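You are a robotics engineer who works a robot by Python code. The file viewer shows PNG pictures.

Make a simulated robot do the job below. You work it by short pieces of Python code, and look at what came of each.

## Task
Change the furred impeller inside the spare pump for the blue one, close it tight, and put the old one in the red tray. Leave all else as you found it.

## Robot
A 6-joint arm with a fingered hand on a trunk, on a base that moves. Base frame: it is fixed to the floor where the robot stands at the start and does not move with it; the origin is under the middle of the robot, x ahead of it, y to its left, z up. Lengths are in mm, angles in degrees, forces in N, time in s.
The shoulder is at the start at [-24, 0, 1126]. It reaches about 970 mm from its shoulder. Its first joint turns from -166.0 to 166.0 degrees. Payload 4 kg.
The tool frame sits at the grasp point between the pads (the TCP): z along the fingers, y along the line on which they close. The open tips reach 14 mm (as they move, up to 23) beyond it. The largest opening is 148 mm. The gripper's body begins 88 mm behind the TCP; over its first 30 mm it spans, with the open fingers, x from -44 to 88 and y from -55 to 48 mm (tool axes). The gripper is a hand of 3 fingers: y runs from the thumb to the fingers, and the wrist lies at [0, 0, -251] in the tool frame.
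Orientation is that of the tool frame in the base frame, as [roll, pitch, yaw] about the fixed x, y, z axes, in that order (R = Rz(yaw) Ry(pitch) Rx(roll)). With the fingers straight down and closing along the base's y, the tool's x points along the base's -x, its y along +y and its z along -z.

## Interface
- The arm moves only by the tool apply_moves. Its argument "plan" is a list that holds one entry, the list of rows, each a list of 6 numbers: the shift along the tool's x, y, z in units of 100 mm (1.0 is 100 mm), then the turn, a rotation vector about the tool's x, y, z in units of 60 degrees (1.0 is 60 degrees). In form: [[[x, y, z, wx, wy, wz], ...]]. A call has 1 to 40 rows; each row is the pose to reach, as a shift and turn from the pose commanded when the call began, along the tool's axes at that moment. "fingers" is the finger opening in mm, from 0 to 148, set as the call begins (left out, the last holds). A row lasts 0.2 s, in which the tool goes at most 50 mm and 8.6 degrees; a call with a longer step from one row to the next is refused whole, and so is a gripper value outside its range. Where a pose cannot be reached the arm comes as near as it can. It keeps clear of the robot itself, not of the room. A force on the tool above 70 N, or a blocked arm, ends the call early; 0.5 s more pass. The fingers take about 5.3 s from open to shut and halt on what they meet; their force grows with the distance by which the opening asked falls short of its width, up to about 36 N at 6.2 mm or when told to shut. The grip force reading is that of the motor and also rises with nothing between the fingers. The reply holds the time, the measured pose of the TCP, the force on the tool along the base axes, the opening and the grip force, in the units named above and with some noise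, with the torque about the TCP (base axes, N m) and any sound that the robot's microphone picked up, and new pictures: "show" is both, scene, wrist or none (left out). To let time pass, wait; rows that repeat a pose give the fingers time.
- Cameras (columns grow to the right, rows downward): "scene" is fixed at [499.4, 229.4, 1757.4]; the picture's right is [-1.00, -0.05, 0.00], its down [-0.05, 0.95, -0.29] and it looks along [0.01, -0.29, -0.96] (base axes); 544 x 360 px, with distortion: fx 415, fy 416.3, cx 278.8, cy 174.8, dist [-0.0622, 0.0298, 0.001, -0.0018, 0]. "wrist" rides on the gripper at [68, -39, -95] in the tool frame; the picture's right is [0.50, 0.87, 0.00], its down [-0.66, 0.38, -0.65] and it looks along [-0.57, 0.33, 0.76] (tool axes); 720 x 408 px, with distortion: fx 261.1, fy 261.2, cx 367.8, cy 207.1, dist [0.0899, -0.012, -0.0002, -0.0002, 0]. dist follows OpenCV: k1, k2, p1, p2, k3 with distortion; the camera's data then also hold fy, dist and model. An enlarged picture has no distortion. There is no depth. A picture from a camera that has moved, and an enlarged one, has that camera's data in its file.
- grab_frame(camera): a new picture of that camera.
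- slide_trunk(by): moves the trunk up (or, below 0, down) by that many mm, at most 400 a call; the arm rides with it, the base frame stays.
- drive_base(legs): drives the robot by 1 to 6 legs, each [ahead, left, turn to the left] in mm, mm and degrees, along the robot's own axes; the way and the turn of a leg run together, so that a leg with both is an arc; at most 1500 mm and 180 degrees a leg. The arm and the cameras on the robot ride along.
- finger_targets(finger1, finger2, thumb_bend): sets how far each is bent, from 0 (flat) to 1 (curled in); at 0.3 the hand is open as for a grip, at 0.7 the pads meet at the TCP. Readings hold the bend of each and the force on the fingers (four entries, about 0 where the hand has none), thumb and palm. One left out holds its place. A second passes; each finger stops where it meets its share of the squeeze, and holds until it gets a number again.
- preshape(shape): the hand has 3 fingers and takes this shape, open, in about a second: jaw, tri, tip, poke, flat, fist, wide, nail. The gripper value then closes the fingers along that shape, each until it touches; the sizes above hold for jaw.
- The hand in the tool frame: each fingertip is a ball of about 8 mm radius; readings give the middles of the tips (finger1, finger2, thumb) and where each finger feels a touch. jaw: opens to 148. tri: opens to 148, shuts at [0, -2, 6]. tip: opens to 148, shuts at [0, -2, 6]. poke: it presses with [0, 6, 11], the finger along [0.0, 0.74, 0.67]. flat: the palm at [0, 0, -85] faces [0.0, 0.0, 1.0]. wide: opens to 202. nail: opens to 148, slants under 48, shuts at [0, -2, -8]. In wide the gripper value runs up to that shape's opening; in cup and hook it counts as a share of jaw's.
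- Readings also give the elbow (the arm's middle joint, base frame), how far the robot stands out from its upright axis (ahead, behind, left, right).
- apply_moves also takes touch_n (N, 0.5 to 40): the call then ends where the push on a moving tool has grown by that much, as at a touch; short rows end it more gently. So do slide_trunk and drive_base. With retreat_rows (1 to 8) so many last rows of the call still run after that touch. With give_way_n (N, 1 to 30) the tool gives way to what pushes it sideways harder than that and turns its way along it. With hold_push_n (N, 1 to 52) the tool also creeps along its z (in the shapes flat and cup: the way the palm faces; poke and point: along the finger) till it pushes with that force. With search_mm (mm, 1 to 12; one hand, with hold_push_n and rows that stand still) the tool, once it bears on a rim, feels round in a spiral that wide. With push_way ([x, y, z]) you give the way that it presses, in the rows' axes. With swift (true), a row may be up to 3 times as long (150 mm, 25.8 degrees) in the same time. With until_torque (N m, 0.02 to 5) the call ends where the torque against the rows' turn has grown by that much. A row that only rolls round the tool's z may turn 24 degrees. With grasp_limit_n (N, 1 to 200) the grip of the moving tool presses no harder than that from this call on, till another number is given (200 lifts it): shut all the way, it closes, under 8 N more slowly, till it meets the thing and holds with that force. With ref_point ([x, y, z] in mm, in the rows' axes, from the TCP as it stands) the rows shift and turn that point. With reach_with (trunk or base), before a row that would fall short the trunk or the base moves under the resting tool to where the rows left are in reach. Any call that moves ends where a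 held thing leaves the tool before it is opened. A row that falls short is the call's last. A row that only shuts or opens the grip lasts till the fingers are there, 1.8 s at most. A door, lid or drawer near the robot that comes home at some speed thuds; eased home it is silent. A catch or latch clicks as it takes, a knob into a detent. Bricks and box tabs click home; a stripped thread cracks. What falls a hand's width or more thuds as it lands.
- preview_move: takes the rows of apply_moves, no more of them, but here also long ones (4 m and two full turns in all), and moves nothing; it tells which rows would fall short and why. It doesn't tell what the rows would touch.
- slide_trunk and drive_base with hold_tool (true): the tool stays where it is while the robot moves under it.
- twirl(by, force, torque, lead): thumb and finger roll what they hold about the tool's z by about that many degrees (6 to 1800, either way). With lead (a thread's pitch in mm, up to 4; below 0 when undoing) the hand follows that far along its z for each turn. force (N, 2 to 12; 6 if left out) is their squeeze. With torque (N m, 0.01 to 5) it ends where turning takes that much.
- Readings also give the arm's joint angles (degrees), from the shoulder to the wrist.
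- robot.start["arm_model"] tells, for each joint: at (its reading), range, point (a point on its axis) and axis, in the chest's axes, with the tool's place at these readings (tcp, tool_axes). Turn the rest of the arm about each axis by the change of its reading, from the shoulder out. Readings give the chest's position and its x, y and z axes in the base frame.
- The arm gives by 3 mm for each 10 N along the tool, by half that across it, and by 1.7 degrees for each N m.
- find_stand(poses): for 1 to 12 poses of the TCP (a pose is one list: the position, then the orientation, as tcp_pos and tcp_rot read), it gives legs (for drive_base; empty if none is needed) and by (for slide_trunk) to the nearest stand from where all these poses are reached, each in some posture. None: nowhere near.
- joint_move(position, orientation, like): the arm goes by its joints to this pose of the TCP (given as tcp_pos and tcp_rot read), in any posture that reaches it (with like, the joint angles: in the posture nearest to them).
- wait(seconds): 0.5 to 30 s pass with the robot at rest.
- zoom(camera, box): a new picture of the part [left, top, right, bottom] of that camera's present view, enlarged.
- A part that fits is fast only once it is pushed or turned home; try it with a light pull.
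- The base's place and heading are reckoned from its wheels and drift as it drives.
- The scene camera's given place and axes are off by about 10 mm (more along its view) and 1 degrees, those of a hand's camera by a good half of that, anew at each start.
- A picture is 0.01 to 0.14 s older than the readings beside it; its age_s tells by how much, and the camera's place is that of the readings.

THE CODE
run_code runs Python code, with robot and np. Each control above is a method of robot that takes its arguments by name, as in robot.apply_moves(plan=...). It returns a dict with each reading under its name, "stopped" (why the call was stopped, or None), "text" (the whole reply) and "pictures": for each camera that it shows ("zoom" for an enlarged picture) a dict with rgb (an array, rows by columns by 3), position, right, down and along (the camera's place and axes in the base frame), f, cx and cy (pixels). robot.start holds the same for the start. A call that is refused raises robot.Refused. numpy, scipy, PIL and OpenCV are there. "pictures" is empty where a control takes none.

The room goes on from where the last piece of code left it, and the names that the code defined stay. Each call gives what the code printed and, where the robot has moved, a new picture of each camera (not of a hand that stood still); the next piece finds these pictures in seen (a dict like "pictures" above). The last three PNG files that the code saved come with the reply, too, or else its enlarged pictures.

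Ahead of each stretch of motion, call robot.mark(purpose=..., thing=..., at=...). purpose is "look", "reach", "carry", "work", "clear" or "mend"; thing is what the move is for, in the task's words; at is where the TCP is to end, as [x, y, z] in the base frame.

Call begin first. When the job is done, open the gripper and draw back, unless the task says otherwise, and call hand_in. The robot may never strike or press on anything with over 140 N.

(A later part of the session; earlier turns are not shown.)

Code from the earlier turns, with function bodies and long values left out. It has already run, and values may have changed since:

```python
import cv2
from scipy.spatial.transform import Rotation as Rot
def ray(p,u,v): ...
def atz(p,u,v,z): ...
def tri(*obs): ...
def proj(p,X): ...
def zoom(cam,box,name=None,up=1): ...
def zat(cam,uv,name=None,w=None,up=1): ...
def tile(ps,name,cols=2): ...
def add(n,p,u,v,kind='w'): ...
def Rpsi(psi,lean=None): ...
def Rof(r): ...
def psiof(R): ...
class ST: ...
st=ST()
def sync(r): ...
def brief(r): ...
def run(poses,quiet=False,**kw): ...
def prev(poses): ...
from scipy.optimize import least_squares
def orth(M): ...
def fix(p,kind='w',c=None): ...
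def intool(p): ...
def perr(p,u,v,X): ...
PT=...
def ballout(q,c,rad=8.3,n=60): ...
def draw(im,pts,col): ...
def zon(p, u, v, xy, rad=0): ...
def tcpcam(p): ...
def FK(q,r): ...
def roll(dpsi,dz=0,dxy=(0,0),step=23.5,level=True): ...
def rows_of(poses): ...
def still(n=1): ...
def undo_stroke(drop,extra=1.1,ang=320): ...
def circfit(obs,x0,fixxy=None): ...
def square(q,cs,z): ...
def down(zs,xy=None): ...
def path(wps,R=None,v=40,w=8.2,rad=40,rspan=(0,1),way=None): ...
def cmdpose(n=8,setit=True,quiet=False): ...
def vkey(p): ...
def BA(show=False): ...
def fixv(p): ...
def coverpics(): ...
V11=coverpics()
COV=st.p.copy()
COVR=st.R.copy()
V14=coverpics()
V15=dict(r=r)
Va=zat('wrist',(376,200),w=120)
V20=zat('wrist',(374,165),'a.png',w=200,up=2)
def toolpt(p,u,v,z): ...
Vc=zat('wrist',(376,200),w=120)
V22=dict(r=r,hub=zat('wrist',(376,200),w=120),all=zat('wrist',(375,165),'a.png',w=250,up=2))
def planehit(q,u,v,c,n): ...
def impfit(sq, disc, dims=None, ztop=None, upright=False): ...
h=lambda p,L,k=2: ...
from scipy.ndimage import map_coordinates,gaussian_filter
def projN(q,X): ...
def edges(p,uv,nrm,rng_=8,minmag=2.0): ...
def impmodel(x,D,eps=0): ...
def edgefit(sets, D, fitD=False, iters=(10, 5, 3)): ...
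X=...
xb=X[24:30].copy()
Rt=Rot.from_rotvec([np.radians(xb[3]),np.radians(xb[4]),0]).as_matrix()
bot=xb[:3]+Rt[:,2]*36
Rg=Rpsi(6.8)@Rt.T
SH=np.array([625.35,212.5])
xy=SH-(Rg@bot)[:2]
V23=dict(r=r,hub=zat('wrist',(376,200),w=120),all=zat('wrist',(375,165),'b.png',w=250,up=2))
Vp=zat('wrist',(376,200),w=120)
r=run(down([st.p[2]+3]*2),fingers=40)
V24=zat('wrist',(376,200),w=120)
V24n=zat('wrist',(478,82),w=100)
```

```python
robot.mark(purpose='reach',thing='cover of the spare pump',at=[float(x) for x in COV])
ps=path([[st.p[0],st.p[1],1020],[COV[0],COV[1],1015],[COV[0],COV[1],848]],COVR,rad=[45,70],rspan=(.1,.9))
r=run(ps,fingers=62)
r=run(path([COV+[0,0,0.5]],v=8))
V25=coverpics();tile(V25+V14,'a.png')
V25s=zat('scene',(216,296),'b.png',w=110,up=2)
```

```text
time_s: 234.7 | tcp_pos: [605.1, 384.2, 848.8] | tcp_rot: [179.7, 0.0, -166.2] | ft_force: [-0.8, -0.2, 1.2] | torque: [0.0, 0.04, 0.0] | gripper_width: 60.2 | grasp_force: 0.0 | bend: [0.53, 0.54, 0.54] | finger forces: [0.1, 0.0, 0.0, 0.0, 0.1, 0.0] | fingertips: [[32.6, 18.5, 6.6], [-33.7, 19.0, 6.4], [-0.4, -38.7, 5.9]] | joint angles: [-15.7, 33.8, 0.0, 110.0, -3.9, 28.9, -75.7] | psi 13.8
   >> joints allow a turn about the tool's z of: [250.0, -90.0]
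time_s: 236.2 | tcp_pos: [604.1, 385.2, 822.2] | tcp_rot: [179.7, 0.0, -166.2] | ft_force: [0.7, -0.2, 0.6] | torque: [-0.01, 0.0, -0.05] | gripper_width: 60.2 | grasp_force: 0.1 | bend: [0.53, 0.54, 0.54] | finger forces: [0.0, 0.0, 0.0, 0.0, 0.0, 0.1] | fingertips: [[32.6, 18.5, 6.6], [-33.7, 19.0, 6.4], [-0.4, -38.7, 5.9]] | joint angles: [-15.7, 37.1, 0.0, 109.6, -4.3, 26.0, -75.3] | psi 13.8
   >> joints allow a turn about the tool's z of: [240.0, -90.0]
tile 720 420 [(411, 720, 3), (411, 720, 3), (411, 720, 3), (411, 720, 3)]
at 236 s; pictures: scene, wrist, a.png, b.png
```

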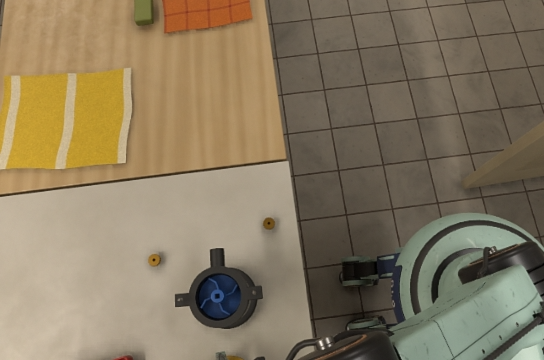

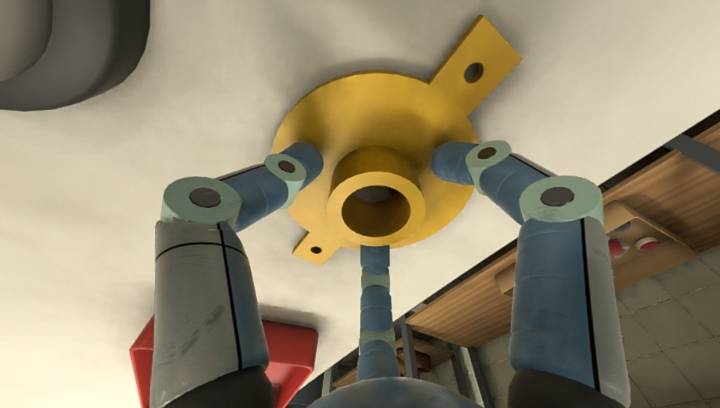

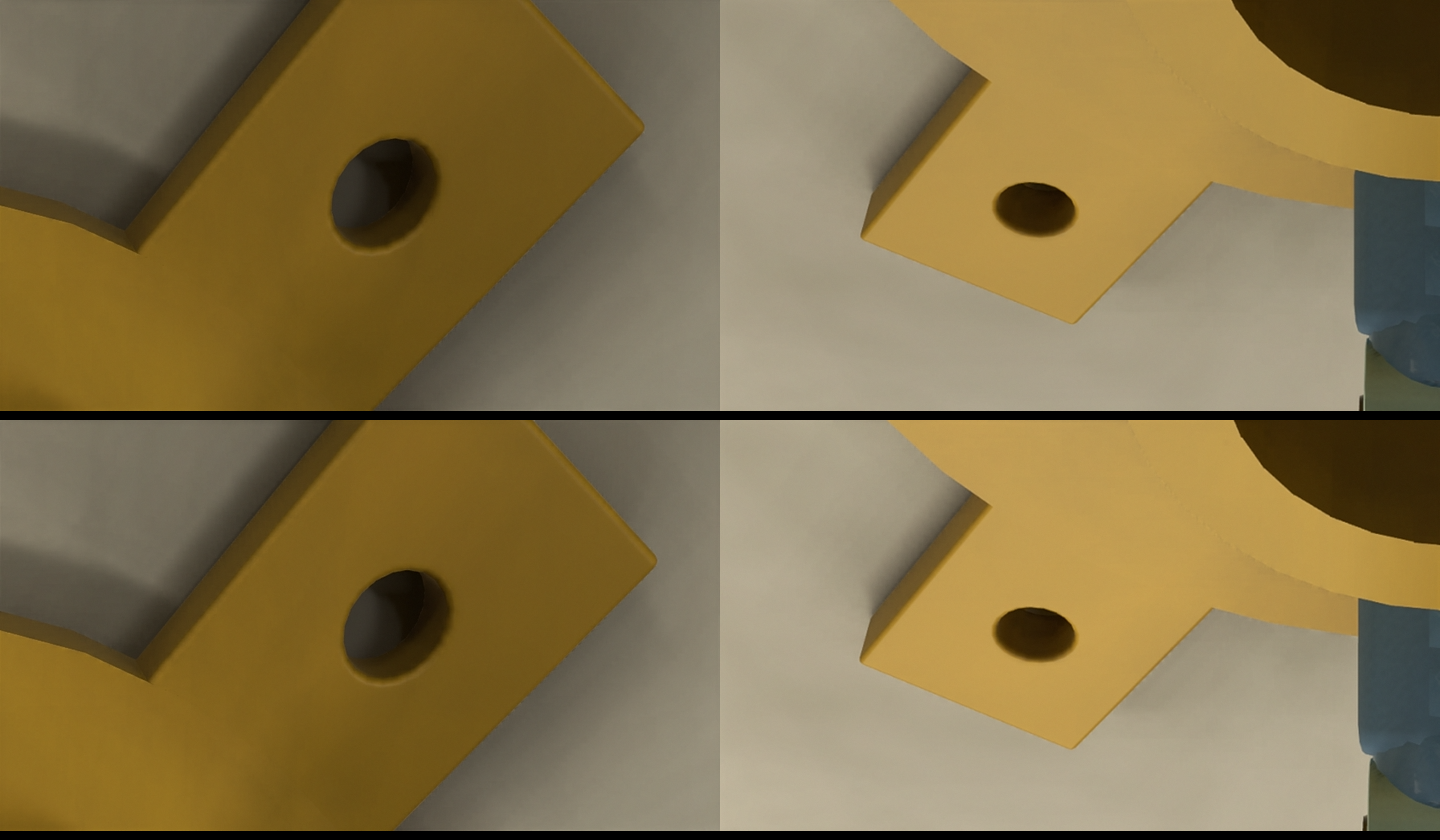

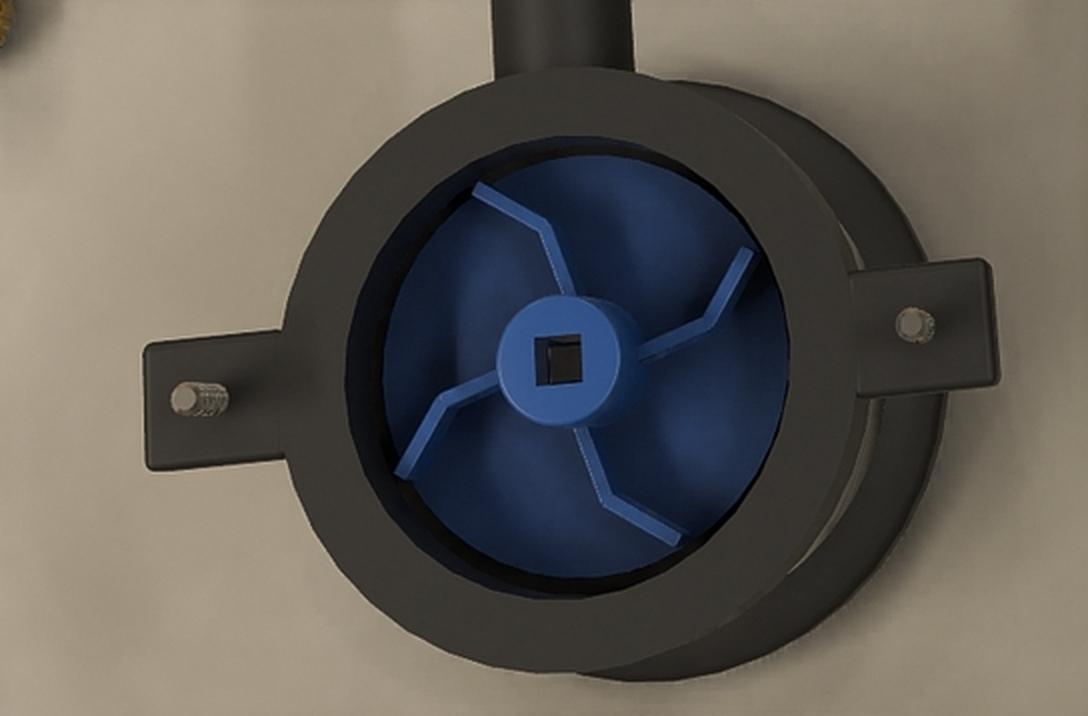

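```python
r=run(still(),fingers=0,grasp_limit_n=18)
cmdpose()
robot.mark(purpose='carry',thing='cover of the spare pump',at=[625.3,212.2,959.5])
ps=path([[st.p[0],st.p[1],1012],[625.3,212.2,1012],[625.3,212.2,984]],Rpsi(14),rad=[45,24],v=34)
r=run(ps)
V26=coverpics();tile(V26+V11,'a.png')
print(tcpcam(V26[0])[0])
```

```text
time_s: 237.5 | tcp_pos: [604.1, 385.2, 822.0] | tcp_rot: [179.7, 0.0, -166.2] | ft_force: [0.5, 0.8, -0.7] | torque: [-0.03, 0.03, -0.03] | gripper_width: 42.2 | grasp_force: 18.0 | bend: [0.59, 0.59, 0.59] | finger forces: [14.7, 15.5, 0.1, 0.0, 15.6, 0.0] | fingertips: [[23.8, 14.0, 4.5], [-24.4, 15.3, 6.1], [0.4, -27.7, 6.4]] | joint angles: [-15.7, 37.1, 0.0, 109.6, -4.3, 26.0, -75.3] | psi 13.8
   >> mean force: [-0.17, 0.03, 0.11]
   >> touch: [[19.8, 11.6, 4.8], [-21.1, 11.7, 6.0], [1.5, -22.6, 6.2]]
   >> joints allow a turn about the tool's z of: [240.0, -90.0]
cmd [605.09 385.02 822.72] [-1.7999e+02  2.0000e-02 -1.6600e+02] rms 0.25 8
time_s: 240.5 | tcp_pos: [624.9, 210.0, 984.7] | tcp_rot: [179.7, -0.1, -166.2] | ft_force: [0.8, -0.1, -1.1] | torque: [0.03, -0.02, -0.02] | gripper_width: 42.1 | grasp_force: 18.4 | bend: [0.59, 0.59, 0.59] | finger forces: [15.5, 16.5, 0.1, 0.1, 16.8, 0.1] | fingertips: [[23.8, 14.0, 4.5], [-24.4, 15.3, 6.1], [-0.1, -27.7, 4.9]] | joint angles: [6.1, 15.7, 0.0, 112.4, 1.5, 44.4, -101.9] | psi 13.8
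   >> touch: [[19.9, 12.2, 5.4], [-21.2, 12.5, 4.8], [0.2, -23.0, 4.6]]
   >> joints allow a turn about the tool's z of: [270.0, -70.0]
tile 720 420 [(411, 720, 3), (411, 720, 3), (411, 720, 3), (411, 720, 3)]
[624.53664549 210.75938629 984.18772736]
at 241 s; pictures: scene, wrist, a.png
```

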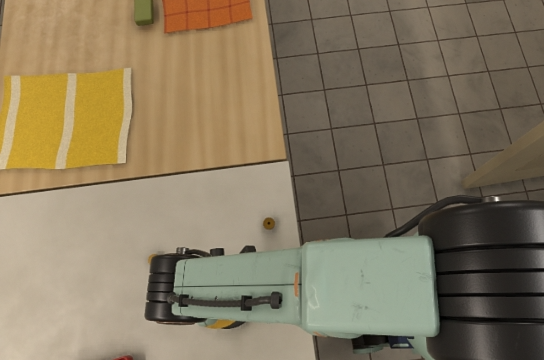

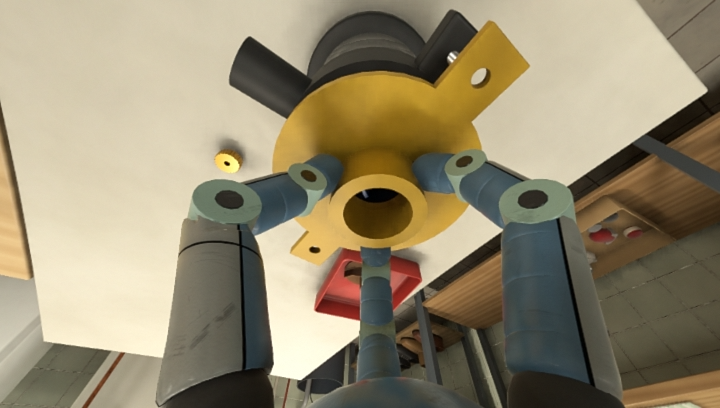

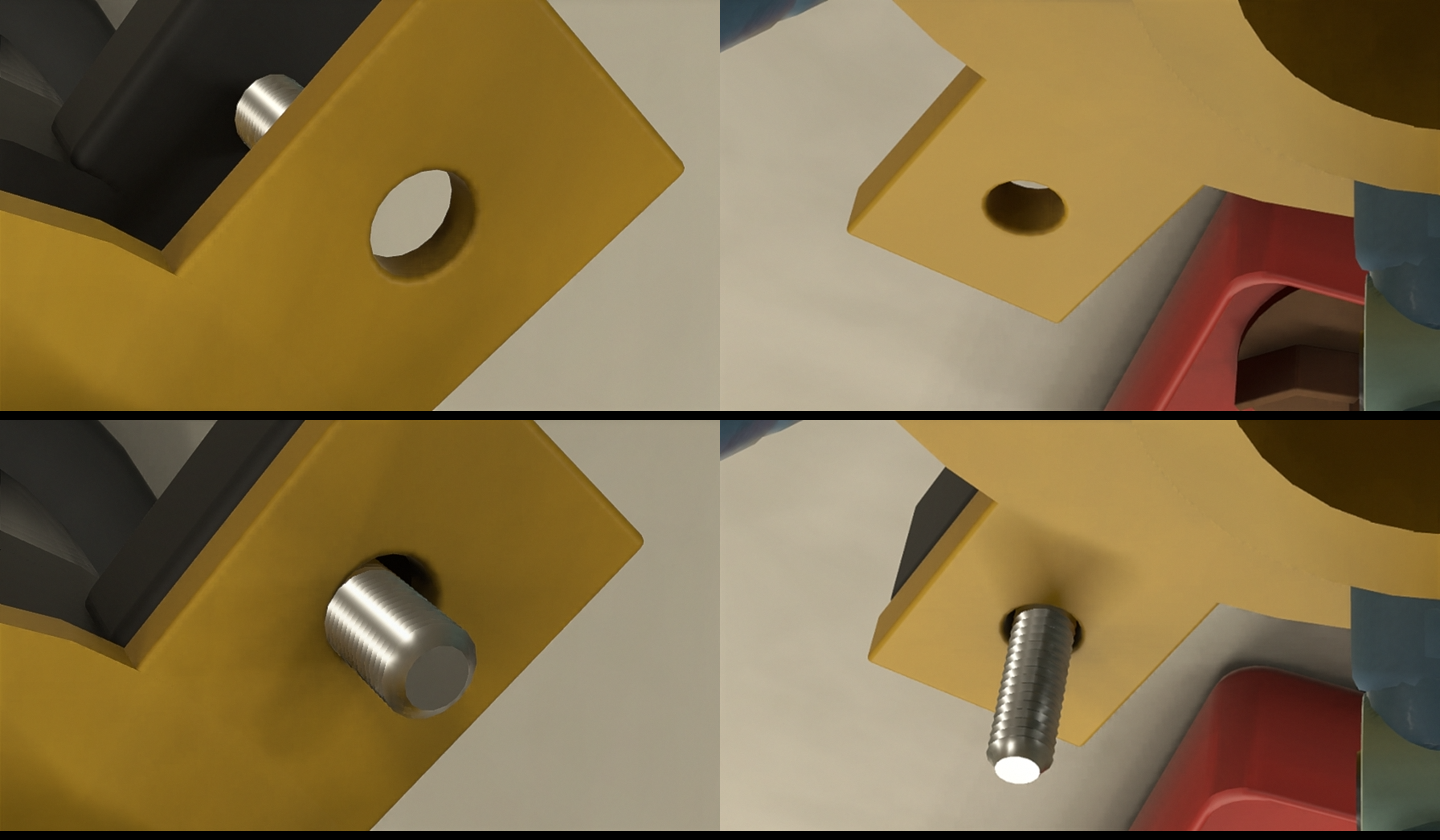

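```python
ref=[(0,385.5,197),(0,644,127),(0,139,254),(1,314.5,209.5),(1,140,237),(1,355,324),(1,492,182),(1,270,82)]
now=[(0,424,226),(0,685,169),(0,176,273),(1,305,208),(1,127,230),(1,339,322),(1,484,186),(1,266,80)]
for z in (16,17,18,19):
    print(z,np.linalg.norm(toolpt(V25[0],385.5,197,z)-toolpt(V25[1],314.5,209.5,z)).round(2))
for z in (1,2,3,4):
    a,b=toolpt(V11[0],437,258,z),toolpt(V11[1],297,350,z);print('stud',z,np.linalg.norm(a-b).round(2),((a+b)/2).round(2),np.degrees(np.arctan2(*(a-b)[1::-1])).round(2))
ZC=17.6
MP=np.array([toolpt(V25[i],u,v,ZC) for i,u,v in ref])
def coverfit(pics,now):
    def res(x):
        P=Rot.from_rotvec(np.radians(x[3:])).apply(MP)+x[:3]
        return np.r_[np.concatenate([proj(fix(intool(pics[i])),X)-[u,v] for X,(i,u,v) in zip(P,now)]),x[3:5]/1.5,x[2]/1.]
    s=least_squares(res,np.zeros(6));P=Rot.from_rotvec(np.radians(s.x[3:])).apply(MP)+s.x[:3]
    print(s.x.round(2),np.abs(s.fun).max().round(1),'holes',P[0].round(2),P[3].round(2),((P[0]+P[3])/2).round(2),np.degrees(np.arctan2(*(P[0]-P[3])[1::-1])).round(2));return P[0],P[3]
hn,hf=coverfit(V26,now)
```

```text
16 133.66
17 134.8
18 135.93
19 137.07
stud 1 133.85 [-0.58 -0.47  1.  ] 4.87
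stud 2 135.16 [-1.27 -0.03  2.  ] 4.87
stud 3 136.46 [-1.96  0.4   3.  ] 4.87
stud 4 137.76 [-2.65  0.84  4.  ] 4.87
[ 0.15  0.93 -1.06 -0.54  0.3   1.89] 1.8 holes [66.59 10.29 16.12] [-67.66  -7.91  16.97] [-0.54  1.19 16.54] 7.72
at 241 s; pictures: none, as the robot has not moved
```

```python
r=run(path([[625.4,211.4,980.5]],Rpsi(17.1),v=3,w=2))
e=np.array([625.4,211.2])-r['tcp_pos'][:2];print(e)
xy=st.p[:2]+e*0.6
r=run(down(list(np.arange(979.5,973,-1.2))+[971,968,965,962,960.5,959,958,957,956,955],xy),touch_n=4)
V27=coverpics();tile(V27+V11,'a.png')
```

```text
time_s: 241.3 | tcp_pos: [624.6, 209.9, 981.1] | tcp_rot: [179.7, 0.1, -162.9] | ft_force: [1.0, -0.3, -1.9] | torque: [-0.03, 0.04, -0.02] | gripper_width: 42.1 | grasp_force: 18.0 | bend: [0.59, 0.59, 0.59] | finger forces: [15.5, 16.5, 0.0, 0.1, 16.9, 0.0] | fingertips: [[23.8, 14.0, 4.5], [-24.4, 15.3, 6.1], [-0.1, -27.7, 4.9]] | joint angles: [6.1, 16.2, 0.0, 112.3, 1.4, 44.1, -105.2] | psi 17.1
   >> touch: [[19.8, 12.4, 4.4], [-21.7, 12.0, 4.8], [0.7, -23.1, 5.3]]
   >> joints allow a turn about the tool's z of: [270.0, -60.0]
[0.8 1.3]
time_s: 245.1 | tcp_pos: [626.6, 212.8, 957.2] | tcp_rot: [179.7, 0.2, -162.9] | ft_force: [0.6, 0.4, 1.0] | torque: [0.02, -0.05, -0.02] | gripper_width: 42.2 | grasp_force: 18.3 | bend: [0.59, 0.59, 0.59] | finger forces: [15.8, 16.9, 0.1, 0.1, 17.3, 0.0] | fingertips: [[23.8, 14.0, 4.5], [-25.6, 15.3, 5.2], [0.4, -27.0, 4.7]] | joint angles: [5.9, 18.6, 0.0, 113.1, 1.5, 40.7, -105.1] | psi 17.1
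   >> touch: [[19.9, 12.0, 4.9], [-21.1, 12.2, 4.9], [1.1, -23.2, 5.0]]
   >> joints allow a turn about the tool's z of: [270.0, -60.0]
   >> stopped in row 16: the force on the tool changed by as much as was asked; the commanded pose now lies on the row's line, as far along as the tool got
tile 720 420 [(411, 720, 3), (411, 720, 3), (411, 720, 3), (411, 720, 3)]
at 245 s; pictures: scene, wrist, a.png
```

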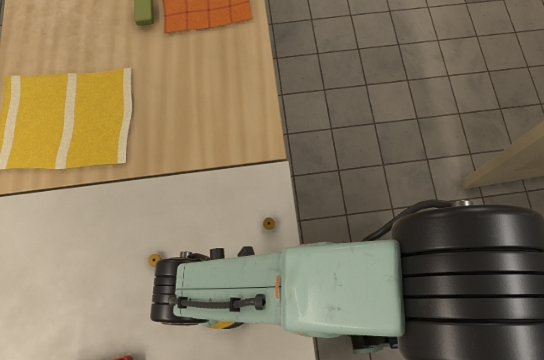

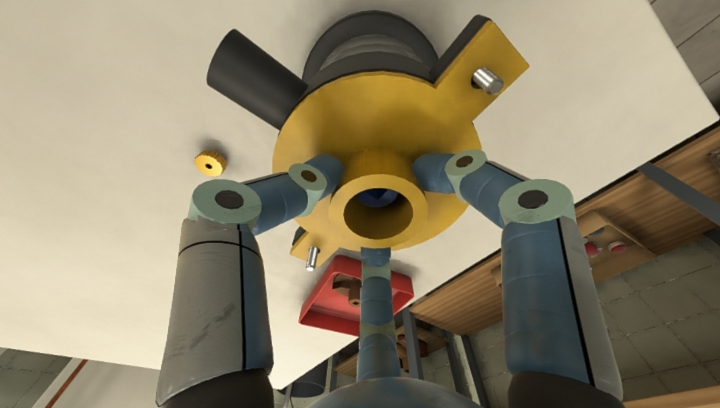

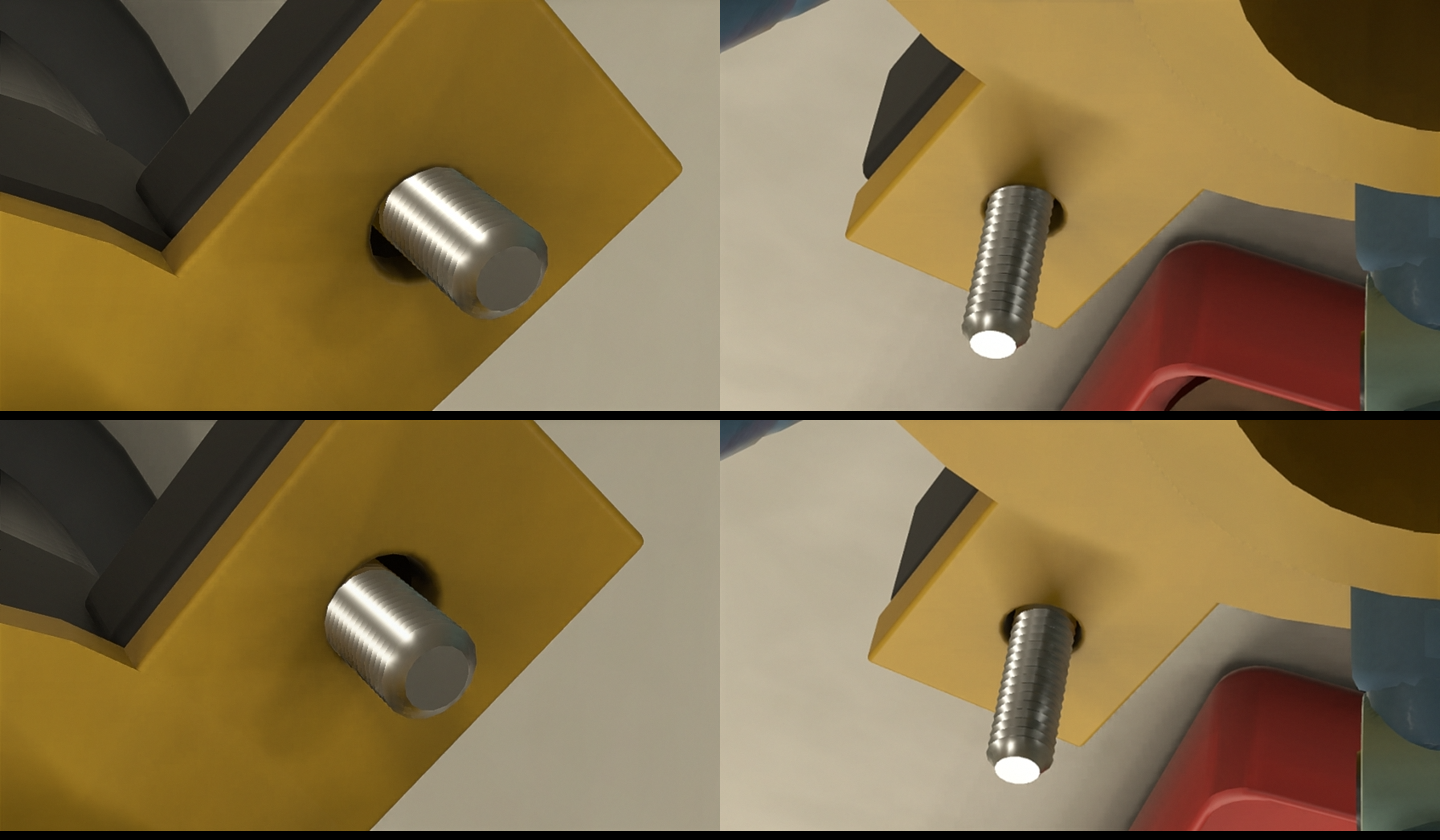

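```python
cmdpose()
robot.mark(purpose='clear',thing='cover of the spare pump',at=[625,212,1000])
r=run(still(),fingers=58,quiet=True)
robot.mark(purpose='reach',thing='far cover nut of the spare pump',at=[795,144,816])
ps=path([[st.p[0],st.p[1],1020],[795,144.2,1010],[795,144.2,846]],Rpsi(58),rad=[40,70],rspan=(.1,.9))
r=run(ps)
V28=zat('wrist',(374,170),'a.png',w=120,up=2)
print(tcpcam(V28)[0],proj(fix(V28),PT['nut2'])*2)
```

```text
cmd [625.75 211.91 957.13] [ 1.7997e+02 -2.0000e-02 -1.6287e+02] rms 0.26 8
time_s: 249.0 | tcp_pos: [793.9, 142.1, 844.5] | tcp_rot: [179.9, -0.2, -121.9] | ft_force: [0.8, 0.2, 0.0] | torque: [0.03, 0.02, -0.01] | gripper_width: 58.7 | grasp_force: 0.0 | bend: [0.54, 0.54, 0.54] | finger forces: [0.0, 0.0, 0.0, 0.1, 0.0, 0.0] | fingertips: [[33.2, 18.5, 5.7], [-33.0, 19.9, 5.8], [0.4, -36.8, 5.5]] | joint angles: [12.9, 50.6, 0.0, 73.0, 2.2, 49.2, -153.2] | psi 58.1
   >> joints allow a turn about the tool's z of: [320.0, -20.0]
[794.94635851 142.80531656 843.20610848] [727.86435542 464.28532428]
at 249 s; pictures: scene, wrist, a.png
```

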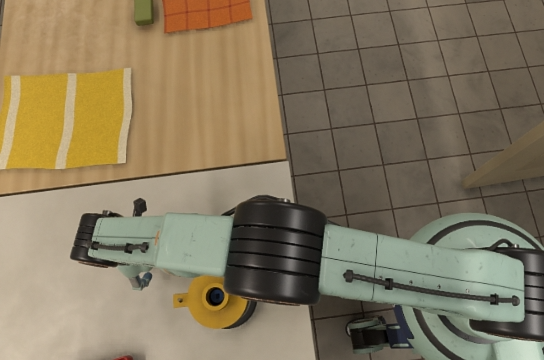

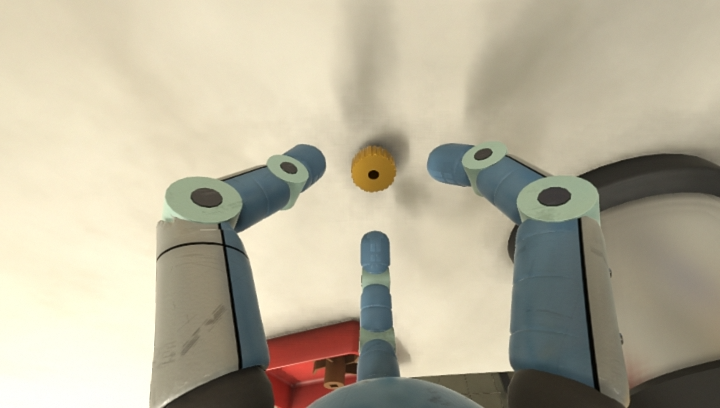

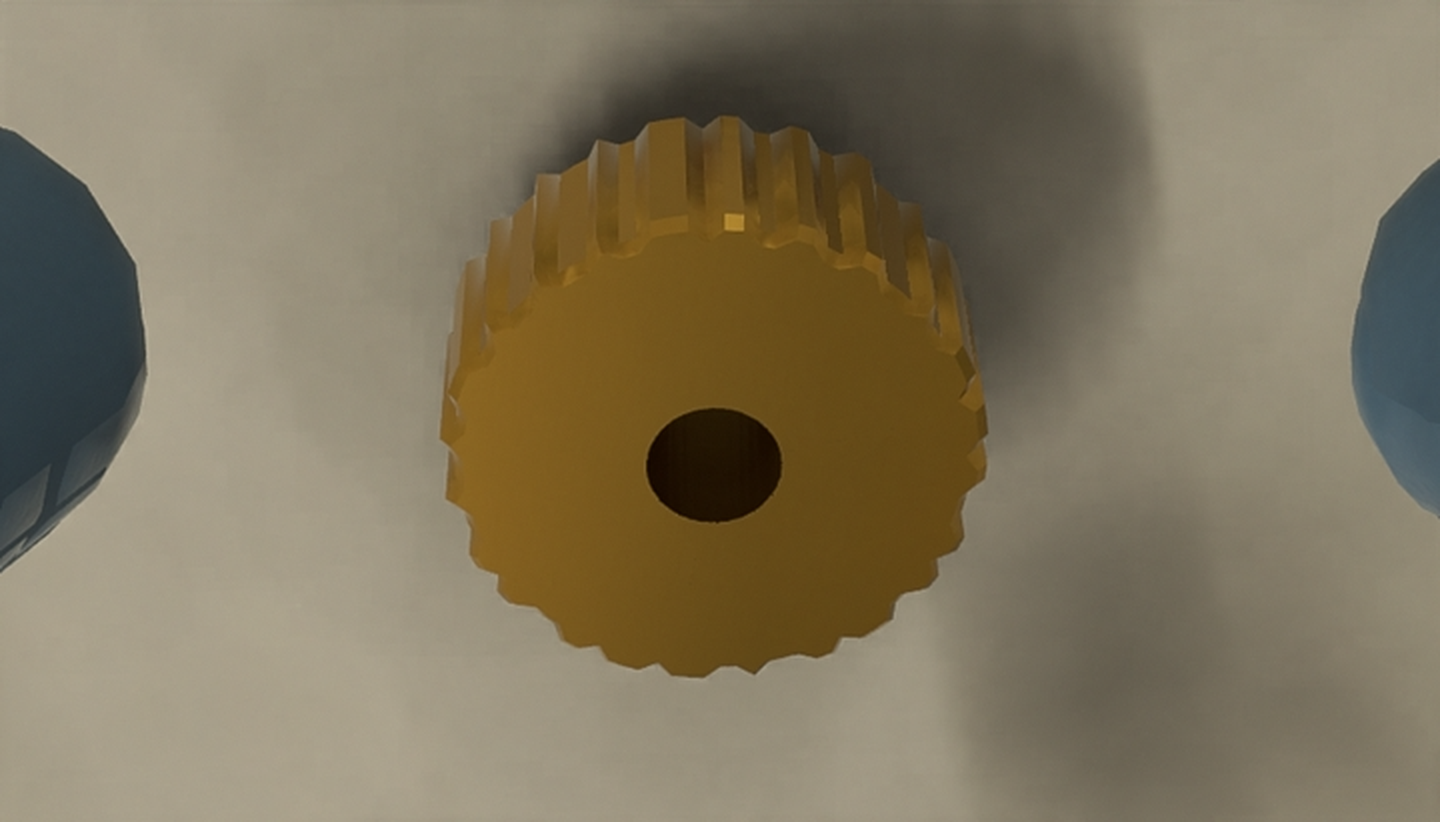

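```python
r=run(path([[795.2,143.8,816.8]],v=8),fingers=40)
Va2=zat('wrist',(376,190),w=120)
r=run(still(),fingers=0,grasp_limit_n=12)
Vb2=zat('wrist',(376,190),w=120)
tile([Va2,Vb2],'a.png')
```

```text
time_s: 250.5 | tcp_pos: [795.2, 143.1, 815.9] | tcp_rot: [179.9, 0.0, -122.0] | ft_force: [0.1, 0.5, -0.2] | torque: [-0.01, -0.02, 0.04] | gripper_width: 39.7 | grasp_force: 0.0 | bend: [0.59, 0.59, 0.6] | finger forces: [0.0, 0.0, 0.0, 0.0, 0.0, 0.1] | fingertips: [[24.2, 14.3, 5.9], [-24.7, 14.0, 6.2], [0.0, -28.1, 6.5]] | joint angles: [12.8, 53.4, 0.0, 72.3, 2.2, 47.0, -153.2] | psi 58.0
   >> joints allow a turn about the tool's z of: [320.0, -20.0]
time_s: 252.1 | tcp_pos: [795.1, 143.1, 815.9] | tcp_rot: [-180.0, 0.0, -122.0] | ft_force: [0.1, -0.4, -0.1] | torque: [0.0, 0.02, 0.03] | gripper_width: 20.2 | grasp_force: 8.6 | bend: [0.64, 0.64, 0.65] | finger forces: [6.5, 8.4, 0.0, 0.1, 8.3, 0.0] | fingertips: [[16.1, 9.0, 5.0], [-16.1, 9.5, 6.0], [0.4, -16.1, 5.6]] | joint angles: [12.8, 53.4, 0.0, 72.3, 2.2, 47.0, -153.2] | psi 58.0
   >> mean force: [0.12, -0.03, 0.09]
   >> touch: [[10.6, 7.7, 4.8], [-11.6, 6.6, 6.2], [-0.9, -12.8, 6.2]]
   >> joints allow a turn about the tool's z of: [320.0, -20.0]
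tile 720 420 [(411, 720, 3), (411, 720, 3)]
at 252 s; pictures: scene, wrist, a.png
```

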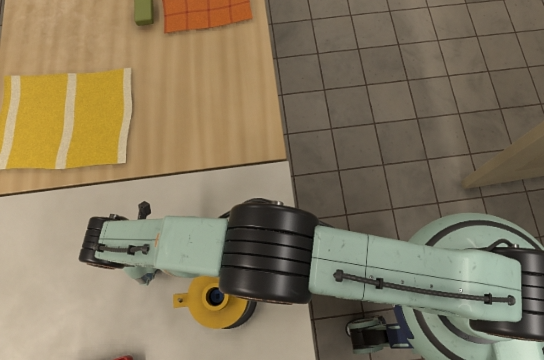

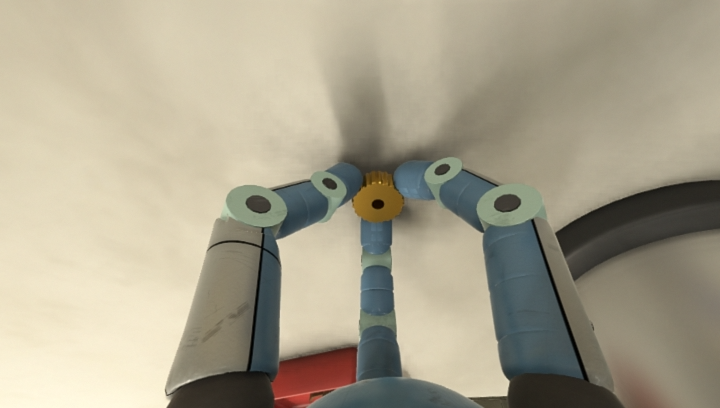

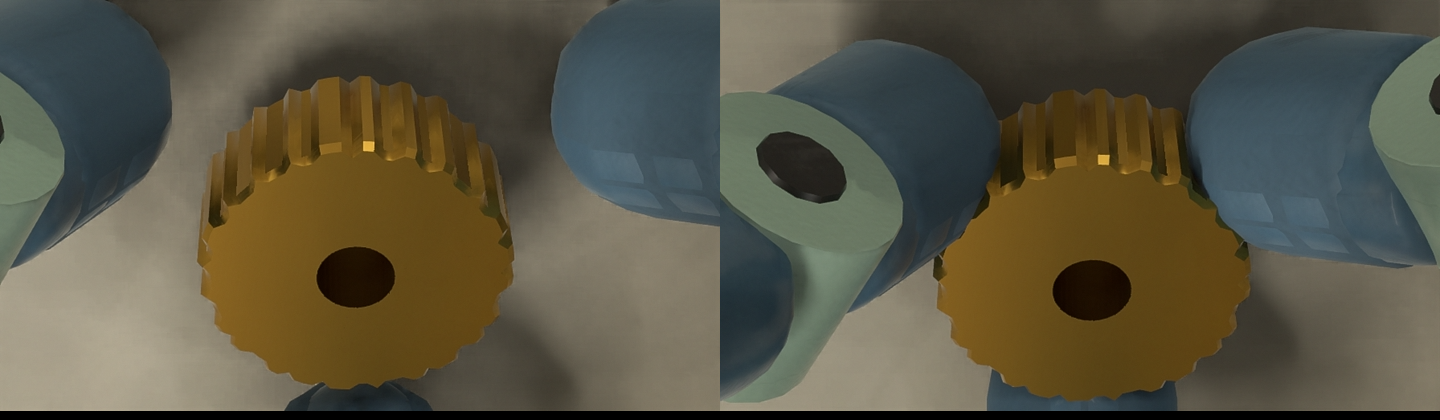

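```python
robot.mark(purpose='carry',thing='far cover nut of the spare pump',at=[692.3,223,960])
ps=path([[st.p[0],st.p[1],1005],[693.3,223,1005],[693.3,223,980]],Rpsi(76),rad=[60,22],v=34,rspan=(.1,.9))
r=run(ps)
V29=dict(r=r,nut=zat('wrist',(376,190),w=120),stud=zat('wrist',(376,160),w=120))
f=robot.grab_frame(camera='wrist')['pictures']['wrist']
V29['near']=zat('wrist',proj(fix(f),PT['near']),w=100)
tile([V29['nut'],V29['stud'],V29['near']],'a.png')
print(tcpcam(f)[0],proj(fix(V29['near']),PT['near']),proj(fix(V29['stud']),PT['far']),proj(fix(V29['stud']),PT['far']-[0,0,15]))
```

```text
time_s: 254.9 | tcp_pos: [692.4, 224.5, 980.0] | tcp_rot: [-179.8, 0.0, -104.1] | ft_force: [0.1, -0.5, 0.4] | torque: [0.01, 0.0, 0.0] | gripper_width: 21.8 | grasp_force: 7.8 | bend: [0.65, 0.64, 0.65] | finger forces: [7.0, 9.9, 0.0, 0.1, 9.0, 0.0] | fingertips: [[15.8, 10.2, 4.8], [-17.9, 9.3, 5.8], [0.4, -16.1, 5.6]] | joint angles: [4.9, 24.3, 0.0, 98.1, 0.8, 49.8, -162.2] | psi 75.9
   >> touch: [[10.5, 8.5, 4.5], [-11.9, 6.5, 6.3], [-1.1, -12.5, 6.4]]
   >> joints allow a turn about the tool's z of: [330.0, -10.0]
tile 720 420 [(411, 720, 3), (411, 720, 3), (411, 720, 3)]
[692.40999905 223.53478697 979.66176559] [367.87190559 209.45642384] [358.53426101 307.28177553] [355.55122484 225.55063006]
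at 255 s; pictures: scene, wrist, a.png
```

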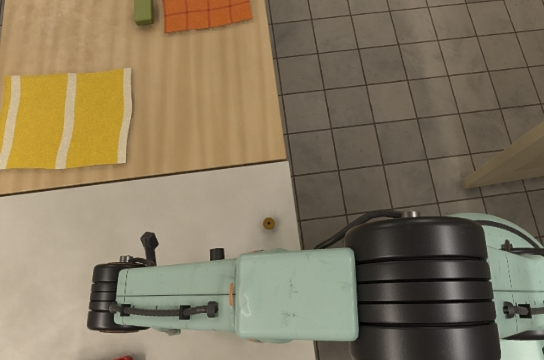

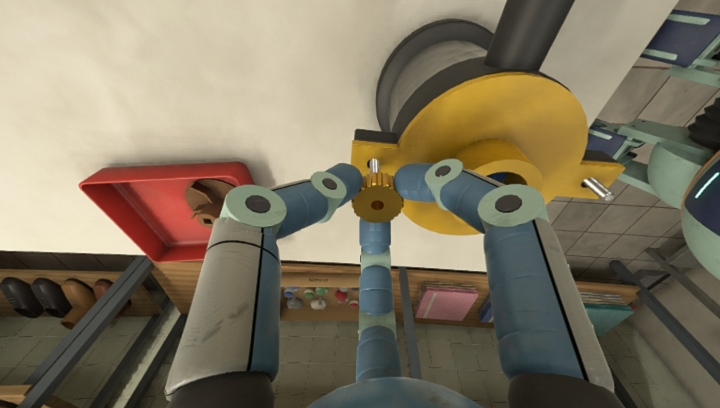

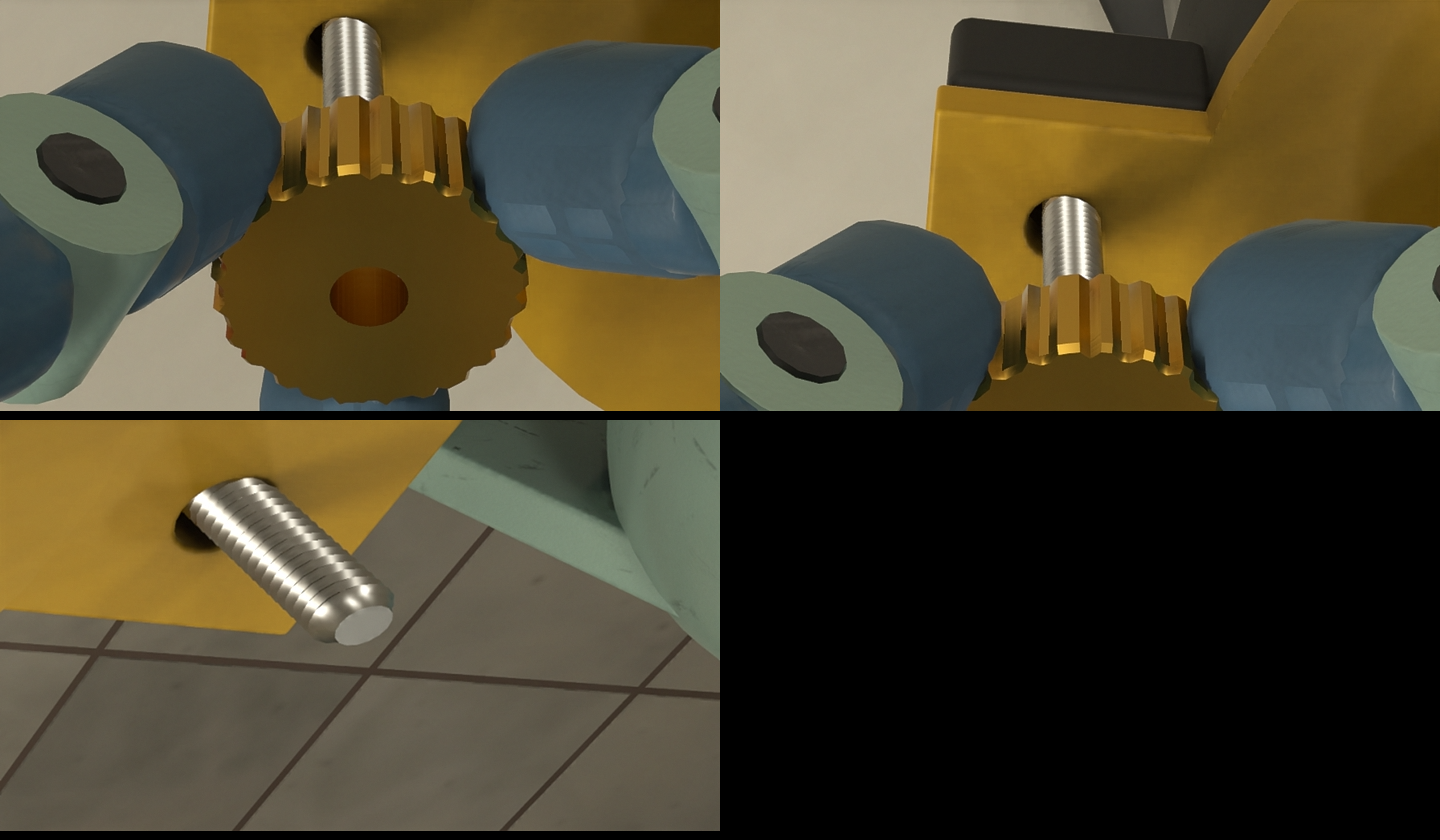

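```python
n_=toolpt(V29['nut'],369,297,-0.2);s_=toolpt(V29['stud'],351.5,221.5,38.5)
print(n_,s_)
d=st.R@np.r_[(s_-n_)[:2],0];print(d)
want=np.array([692.3,223.0])-(st.R@n_)[:2];print('by map',want,'by view',st.p[:2]+d[:2])
xy=(want+st.p[:2]+d[:2])/2
r=run(down([977.5,975.5]+list(np.arange(974,968,-1.))+[967,965,963,961.5,960,959,958,957],xy),touch_n=3)
V30=zat('wrist',(376,190),w=120);tile([V30],'a.png')
```

```text
[-0.35066648  1.04047168 -0.2       ] [ 0.68034709 -0.31660405 38.5       ]
[ 1.06734002 -1.32869439  0.        ]
by map [693.22473132 222.40803694] by view [694.36734002 221.67130561]
time_s: 258.3 | tcp_pos: [693.8, 222.8, 960.4] | tcp_rot: [-179.8, 0.0, -104.1] | ft_force: [-0.2, 1.7, 0.9] | torque: [0.02, 0.01, -0.01] | gripper_width: 21.0 | grasp_force: 10.8 | bend: [0.65, 0.64, 0.65] | finger forces: [8.1, 11.7, 0.1, 0.0, 9.7, 0.1] | fingertips: [[15.8, 10.2, 4.8], [-15.2, 9.0, 5.4], [0.4, -16.1, 5.6]] | joint angles: [5.1, 26.2, 0.0, 98.5, 1.0, 47.6, -162.5] | psi 75.9
   >> touch: [[10.6, 7.8, 4.8], [-12.1, 6.8, 6.3], [-0.3, -11.9, 5.8]]
   >> joints allow a turn about the tool's z of: [330.0, -10.0]
   >> stopped in row 14: the force on the tool changed by as much as was asked; the commanded pose now lies on the row's line, as far along as the tool got
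tile 720 420 [(411, 720, 3)]
at 258 s; pictures: scene, wrist, a.png
```

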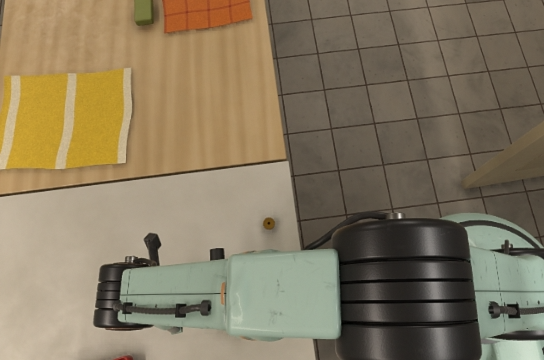

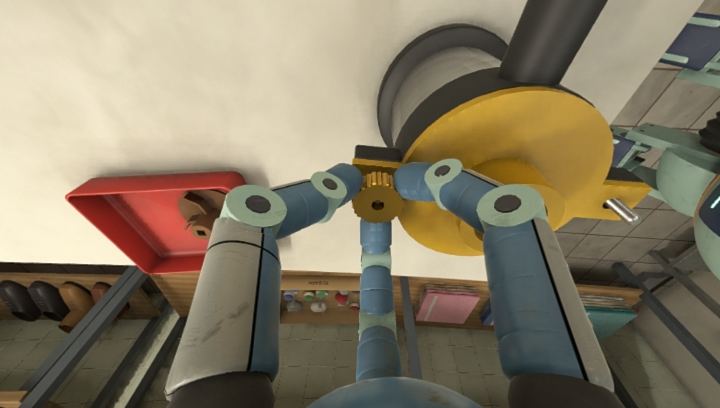

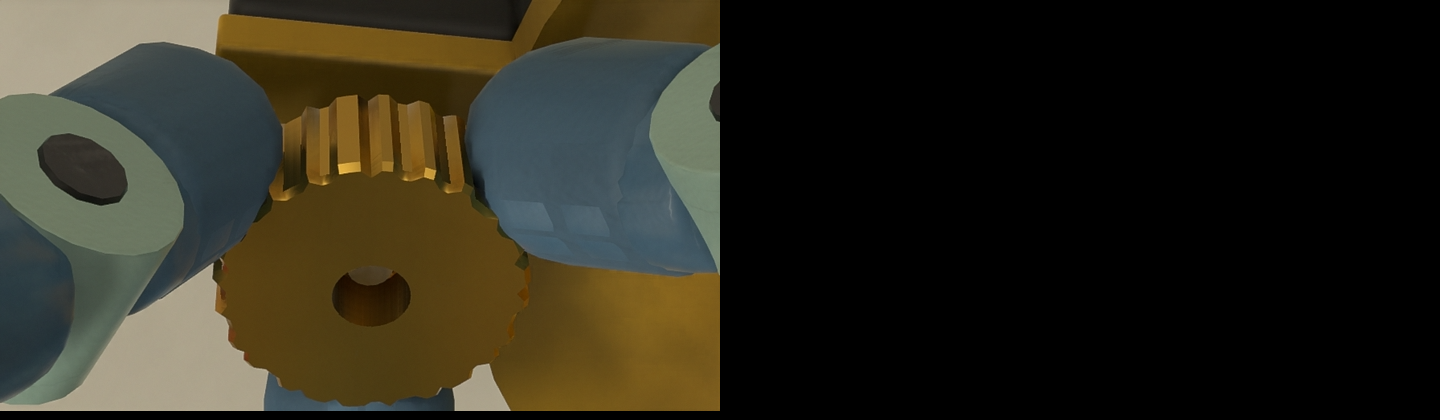

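```python
cmdpose()
robot.mark(purpose='work',thing='far cover nut of the spare pump',at=[692.4,223,958.5])
r=run(roll(-325,dz=-1.4,dxy=np.array([692.5,222.8])-st.p[:2]),until_torque=0.2)
ims=[zat('wrist',(376,190),w=120)];tile(ims,'a.png')
```

```text
cmd [693.91 221.94 961.73] [-1.7997e+02  4.0000e-02 -1.0404e+02] rms 0.25 8
time_s: 261.7 | tcp_pos: [692.5, 223.0, 960.8] | tcp_rot: [-179.6, 0.1, -69.4] | ft_force: [2.2, 1.8, -1.0] | torque: [0.04, 0.0, 0.02] | gripper_width: 20.5 | grasp_force: 11.5 | bend: [0.65, 0.64, 0.65] | finger forces: [8.9, 13.0, 0.1, 0.0, 12.8, 0.1] | fingertips: [[15.3, 8.9, 4.3], [-15.2, 9.0, 5.4], [0.4, -16.1, 5.6]] | joint angles: [5.1, 26.1, 0.0, 98.8, 1.2, 47.2, 162.6] | psi 110.6
   >> touch: [[10.1, 8.5, 4.8], [-11.7, 5.9, 5.9], [-1.4, -11.9, 5.8]]
   >> joints allow a turn about the tool's z of: [10.0, -330.0]
tile 720 420 [(411, 720, 3)]
at 262 s; pictures: scene, wrist, a.png
```

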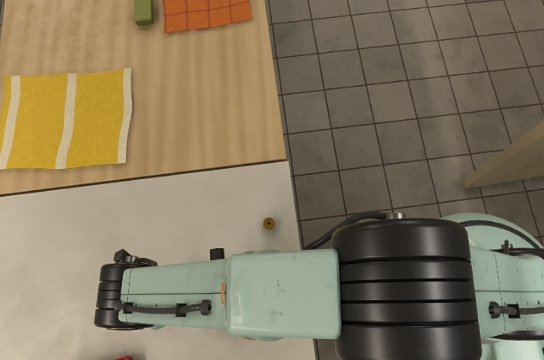

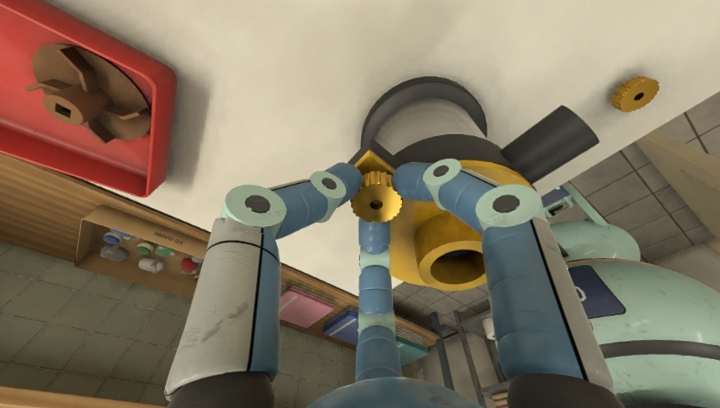

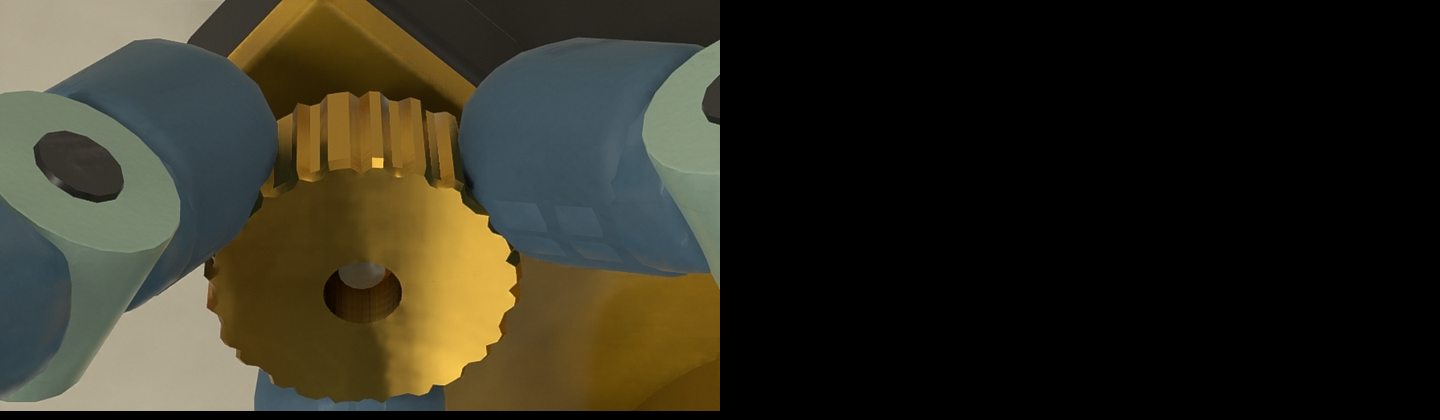

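```python
def do_stroke(rise=0,ang=325,tq=0.15):
    r=run(still()+roll(ang,dz=rise),fingers=37,until_torque=0.4,quiet=True)
    if r['stopped']: brief(r);return None
    f0=r['ft_force'];t0=r['finger forces']
    r=run(still(),fingers=0,quiet=True)
    ims.append(zat('wrist',(376,190),w=120))
    r=run(roll(-ang,dz=-ang/360),until_torque=tq,quiet=True)
    ims.append(zat('wrist',(376,190),w=120))
    print(r['time_s'],r['tcp_pos'],round(st.p[2],1),'open',f0,t0,'end',r.get('ft_force'),r['torque'],r['gripper_width'],r['joint angles'][-1],r['stopped'],[l for l in r['text'].split('\n') if 'sound' in l or 'heard' in l])
    if r['stopped']: brief(r);return None
    return r
ims=[]
for i in range(3):
    if do_stroke(0.15) is None: break
tile(ims,'a.png')
```

```text
270.9 [692.7, 222.9, 958.5] 959.6 open [0.4, -0.1, -0.1] [0.0, 0.0, 0.0, 0.0, 0.0, 0.0] end [2.4, 0.9, 0.4] [0.0, 0.02, 0.04] 20.9 163.0 None []
279.8 [693.1, 225.0, 958.2] 958.8 open [0.0, 0.3, -0.6] [0.1, 0.1, 0.0, 0.0, 0.0, 0.0] end [1.5, 3.3, 0.1] [0.01, -0.02, 0.0] 20.6 162.3 None []
289.5 [692.4, 223.0, 957.1] 958.1 open [-0.9, -0.4, 0.1] [0.1, 0.1, 0.0, 0.0, 0.0, 0.0] end [0.0, -2.8, -0.2] [0.03, -0.02, 0.0] 21.8 162.5 None []
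tile 720 420 [(411, 720, 3), (411, 720, 3), (411, 720, 3), (411, 720, 3), (411, 720, 3), (411, 720, 3)]
at 289 s; pictures: scene, wrist, a.png
```

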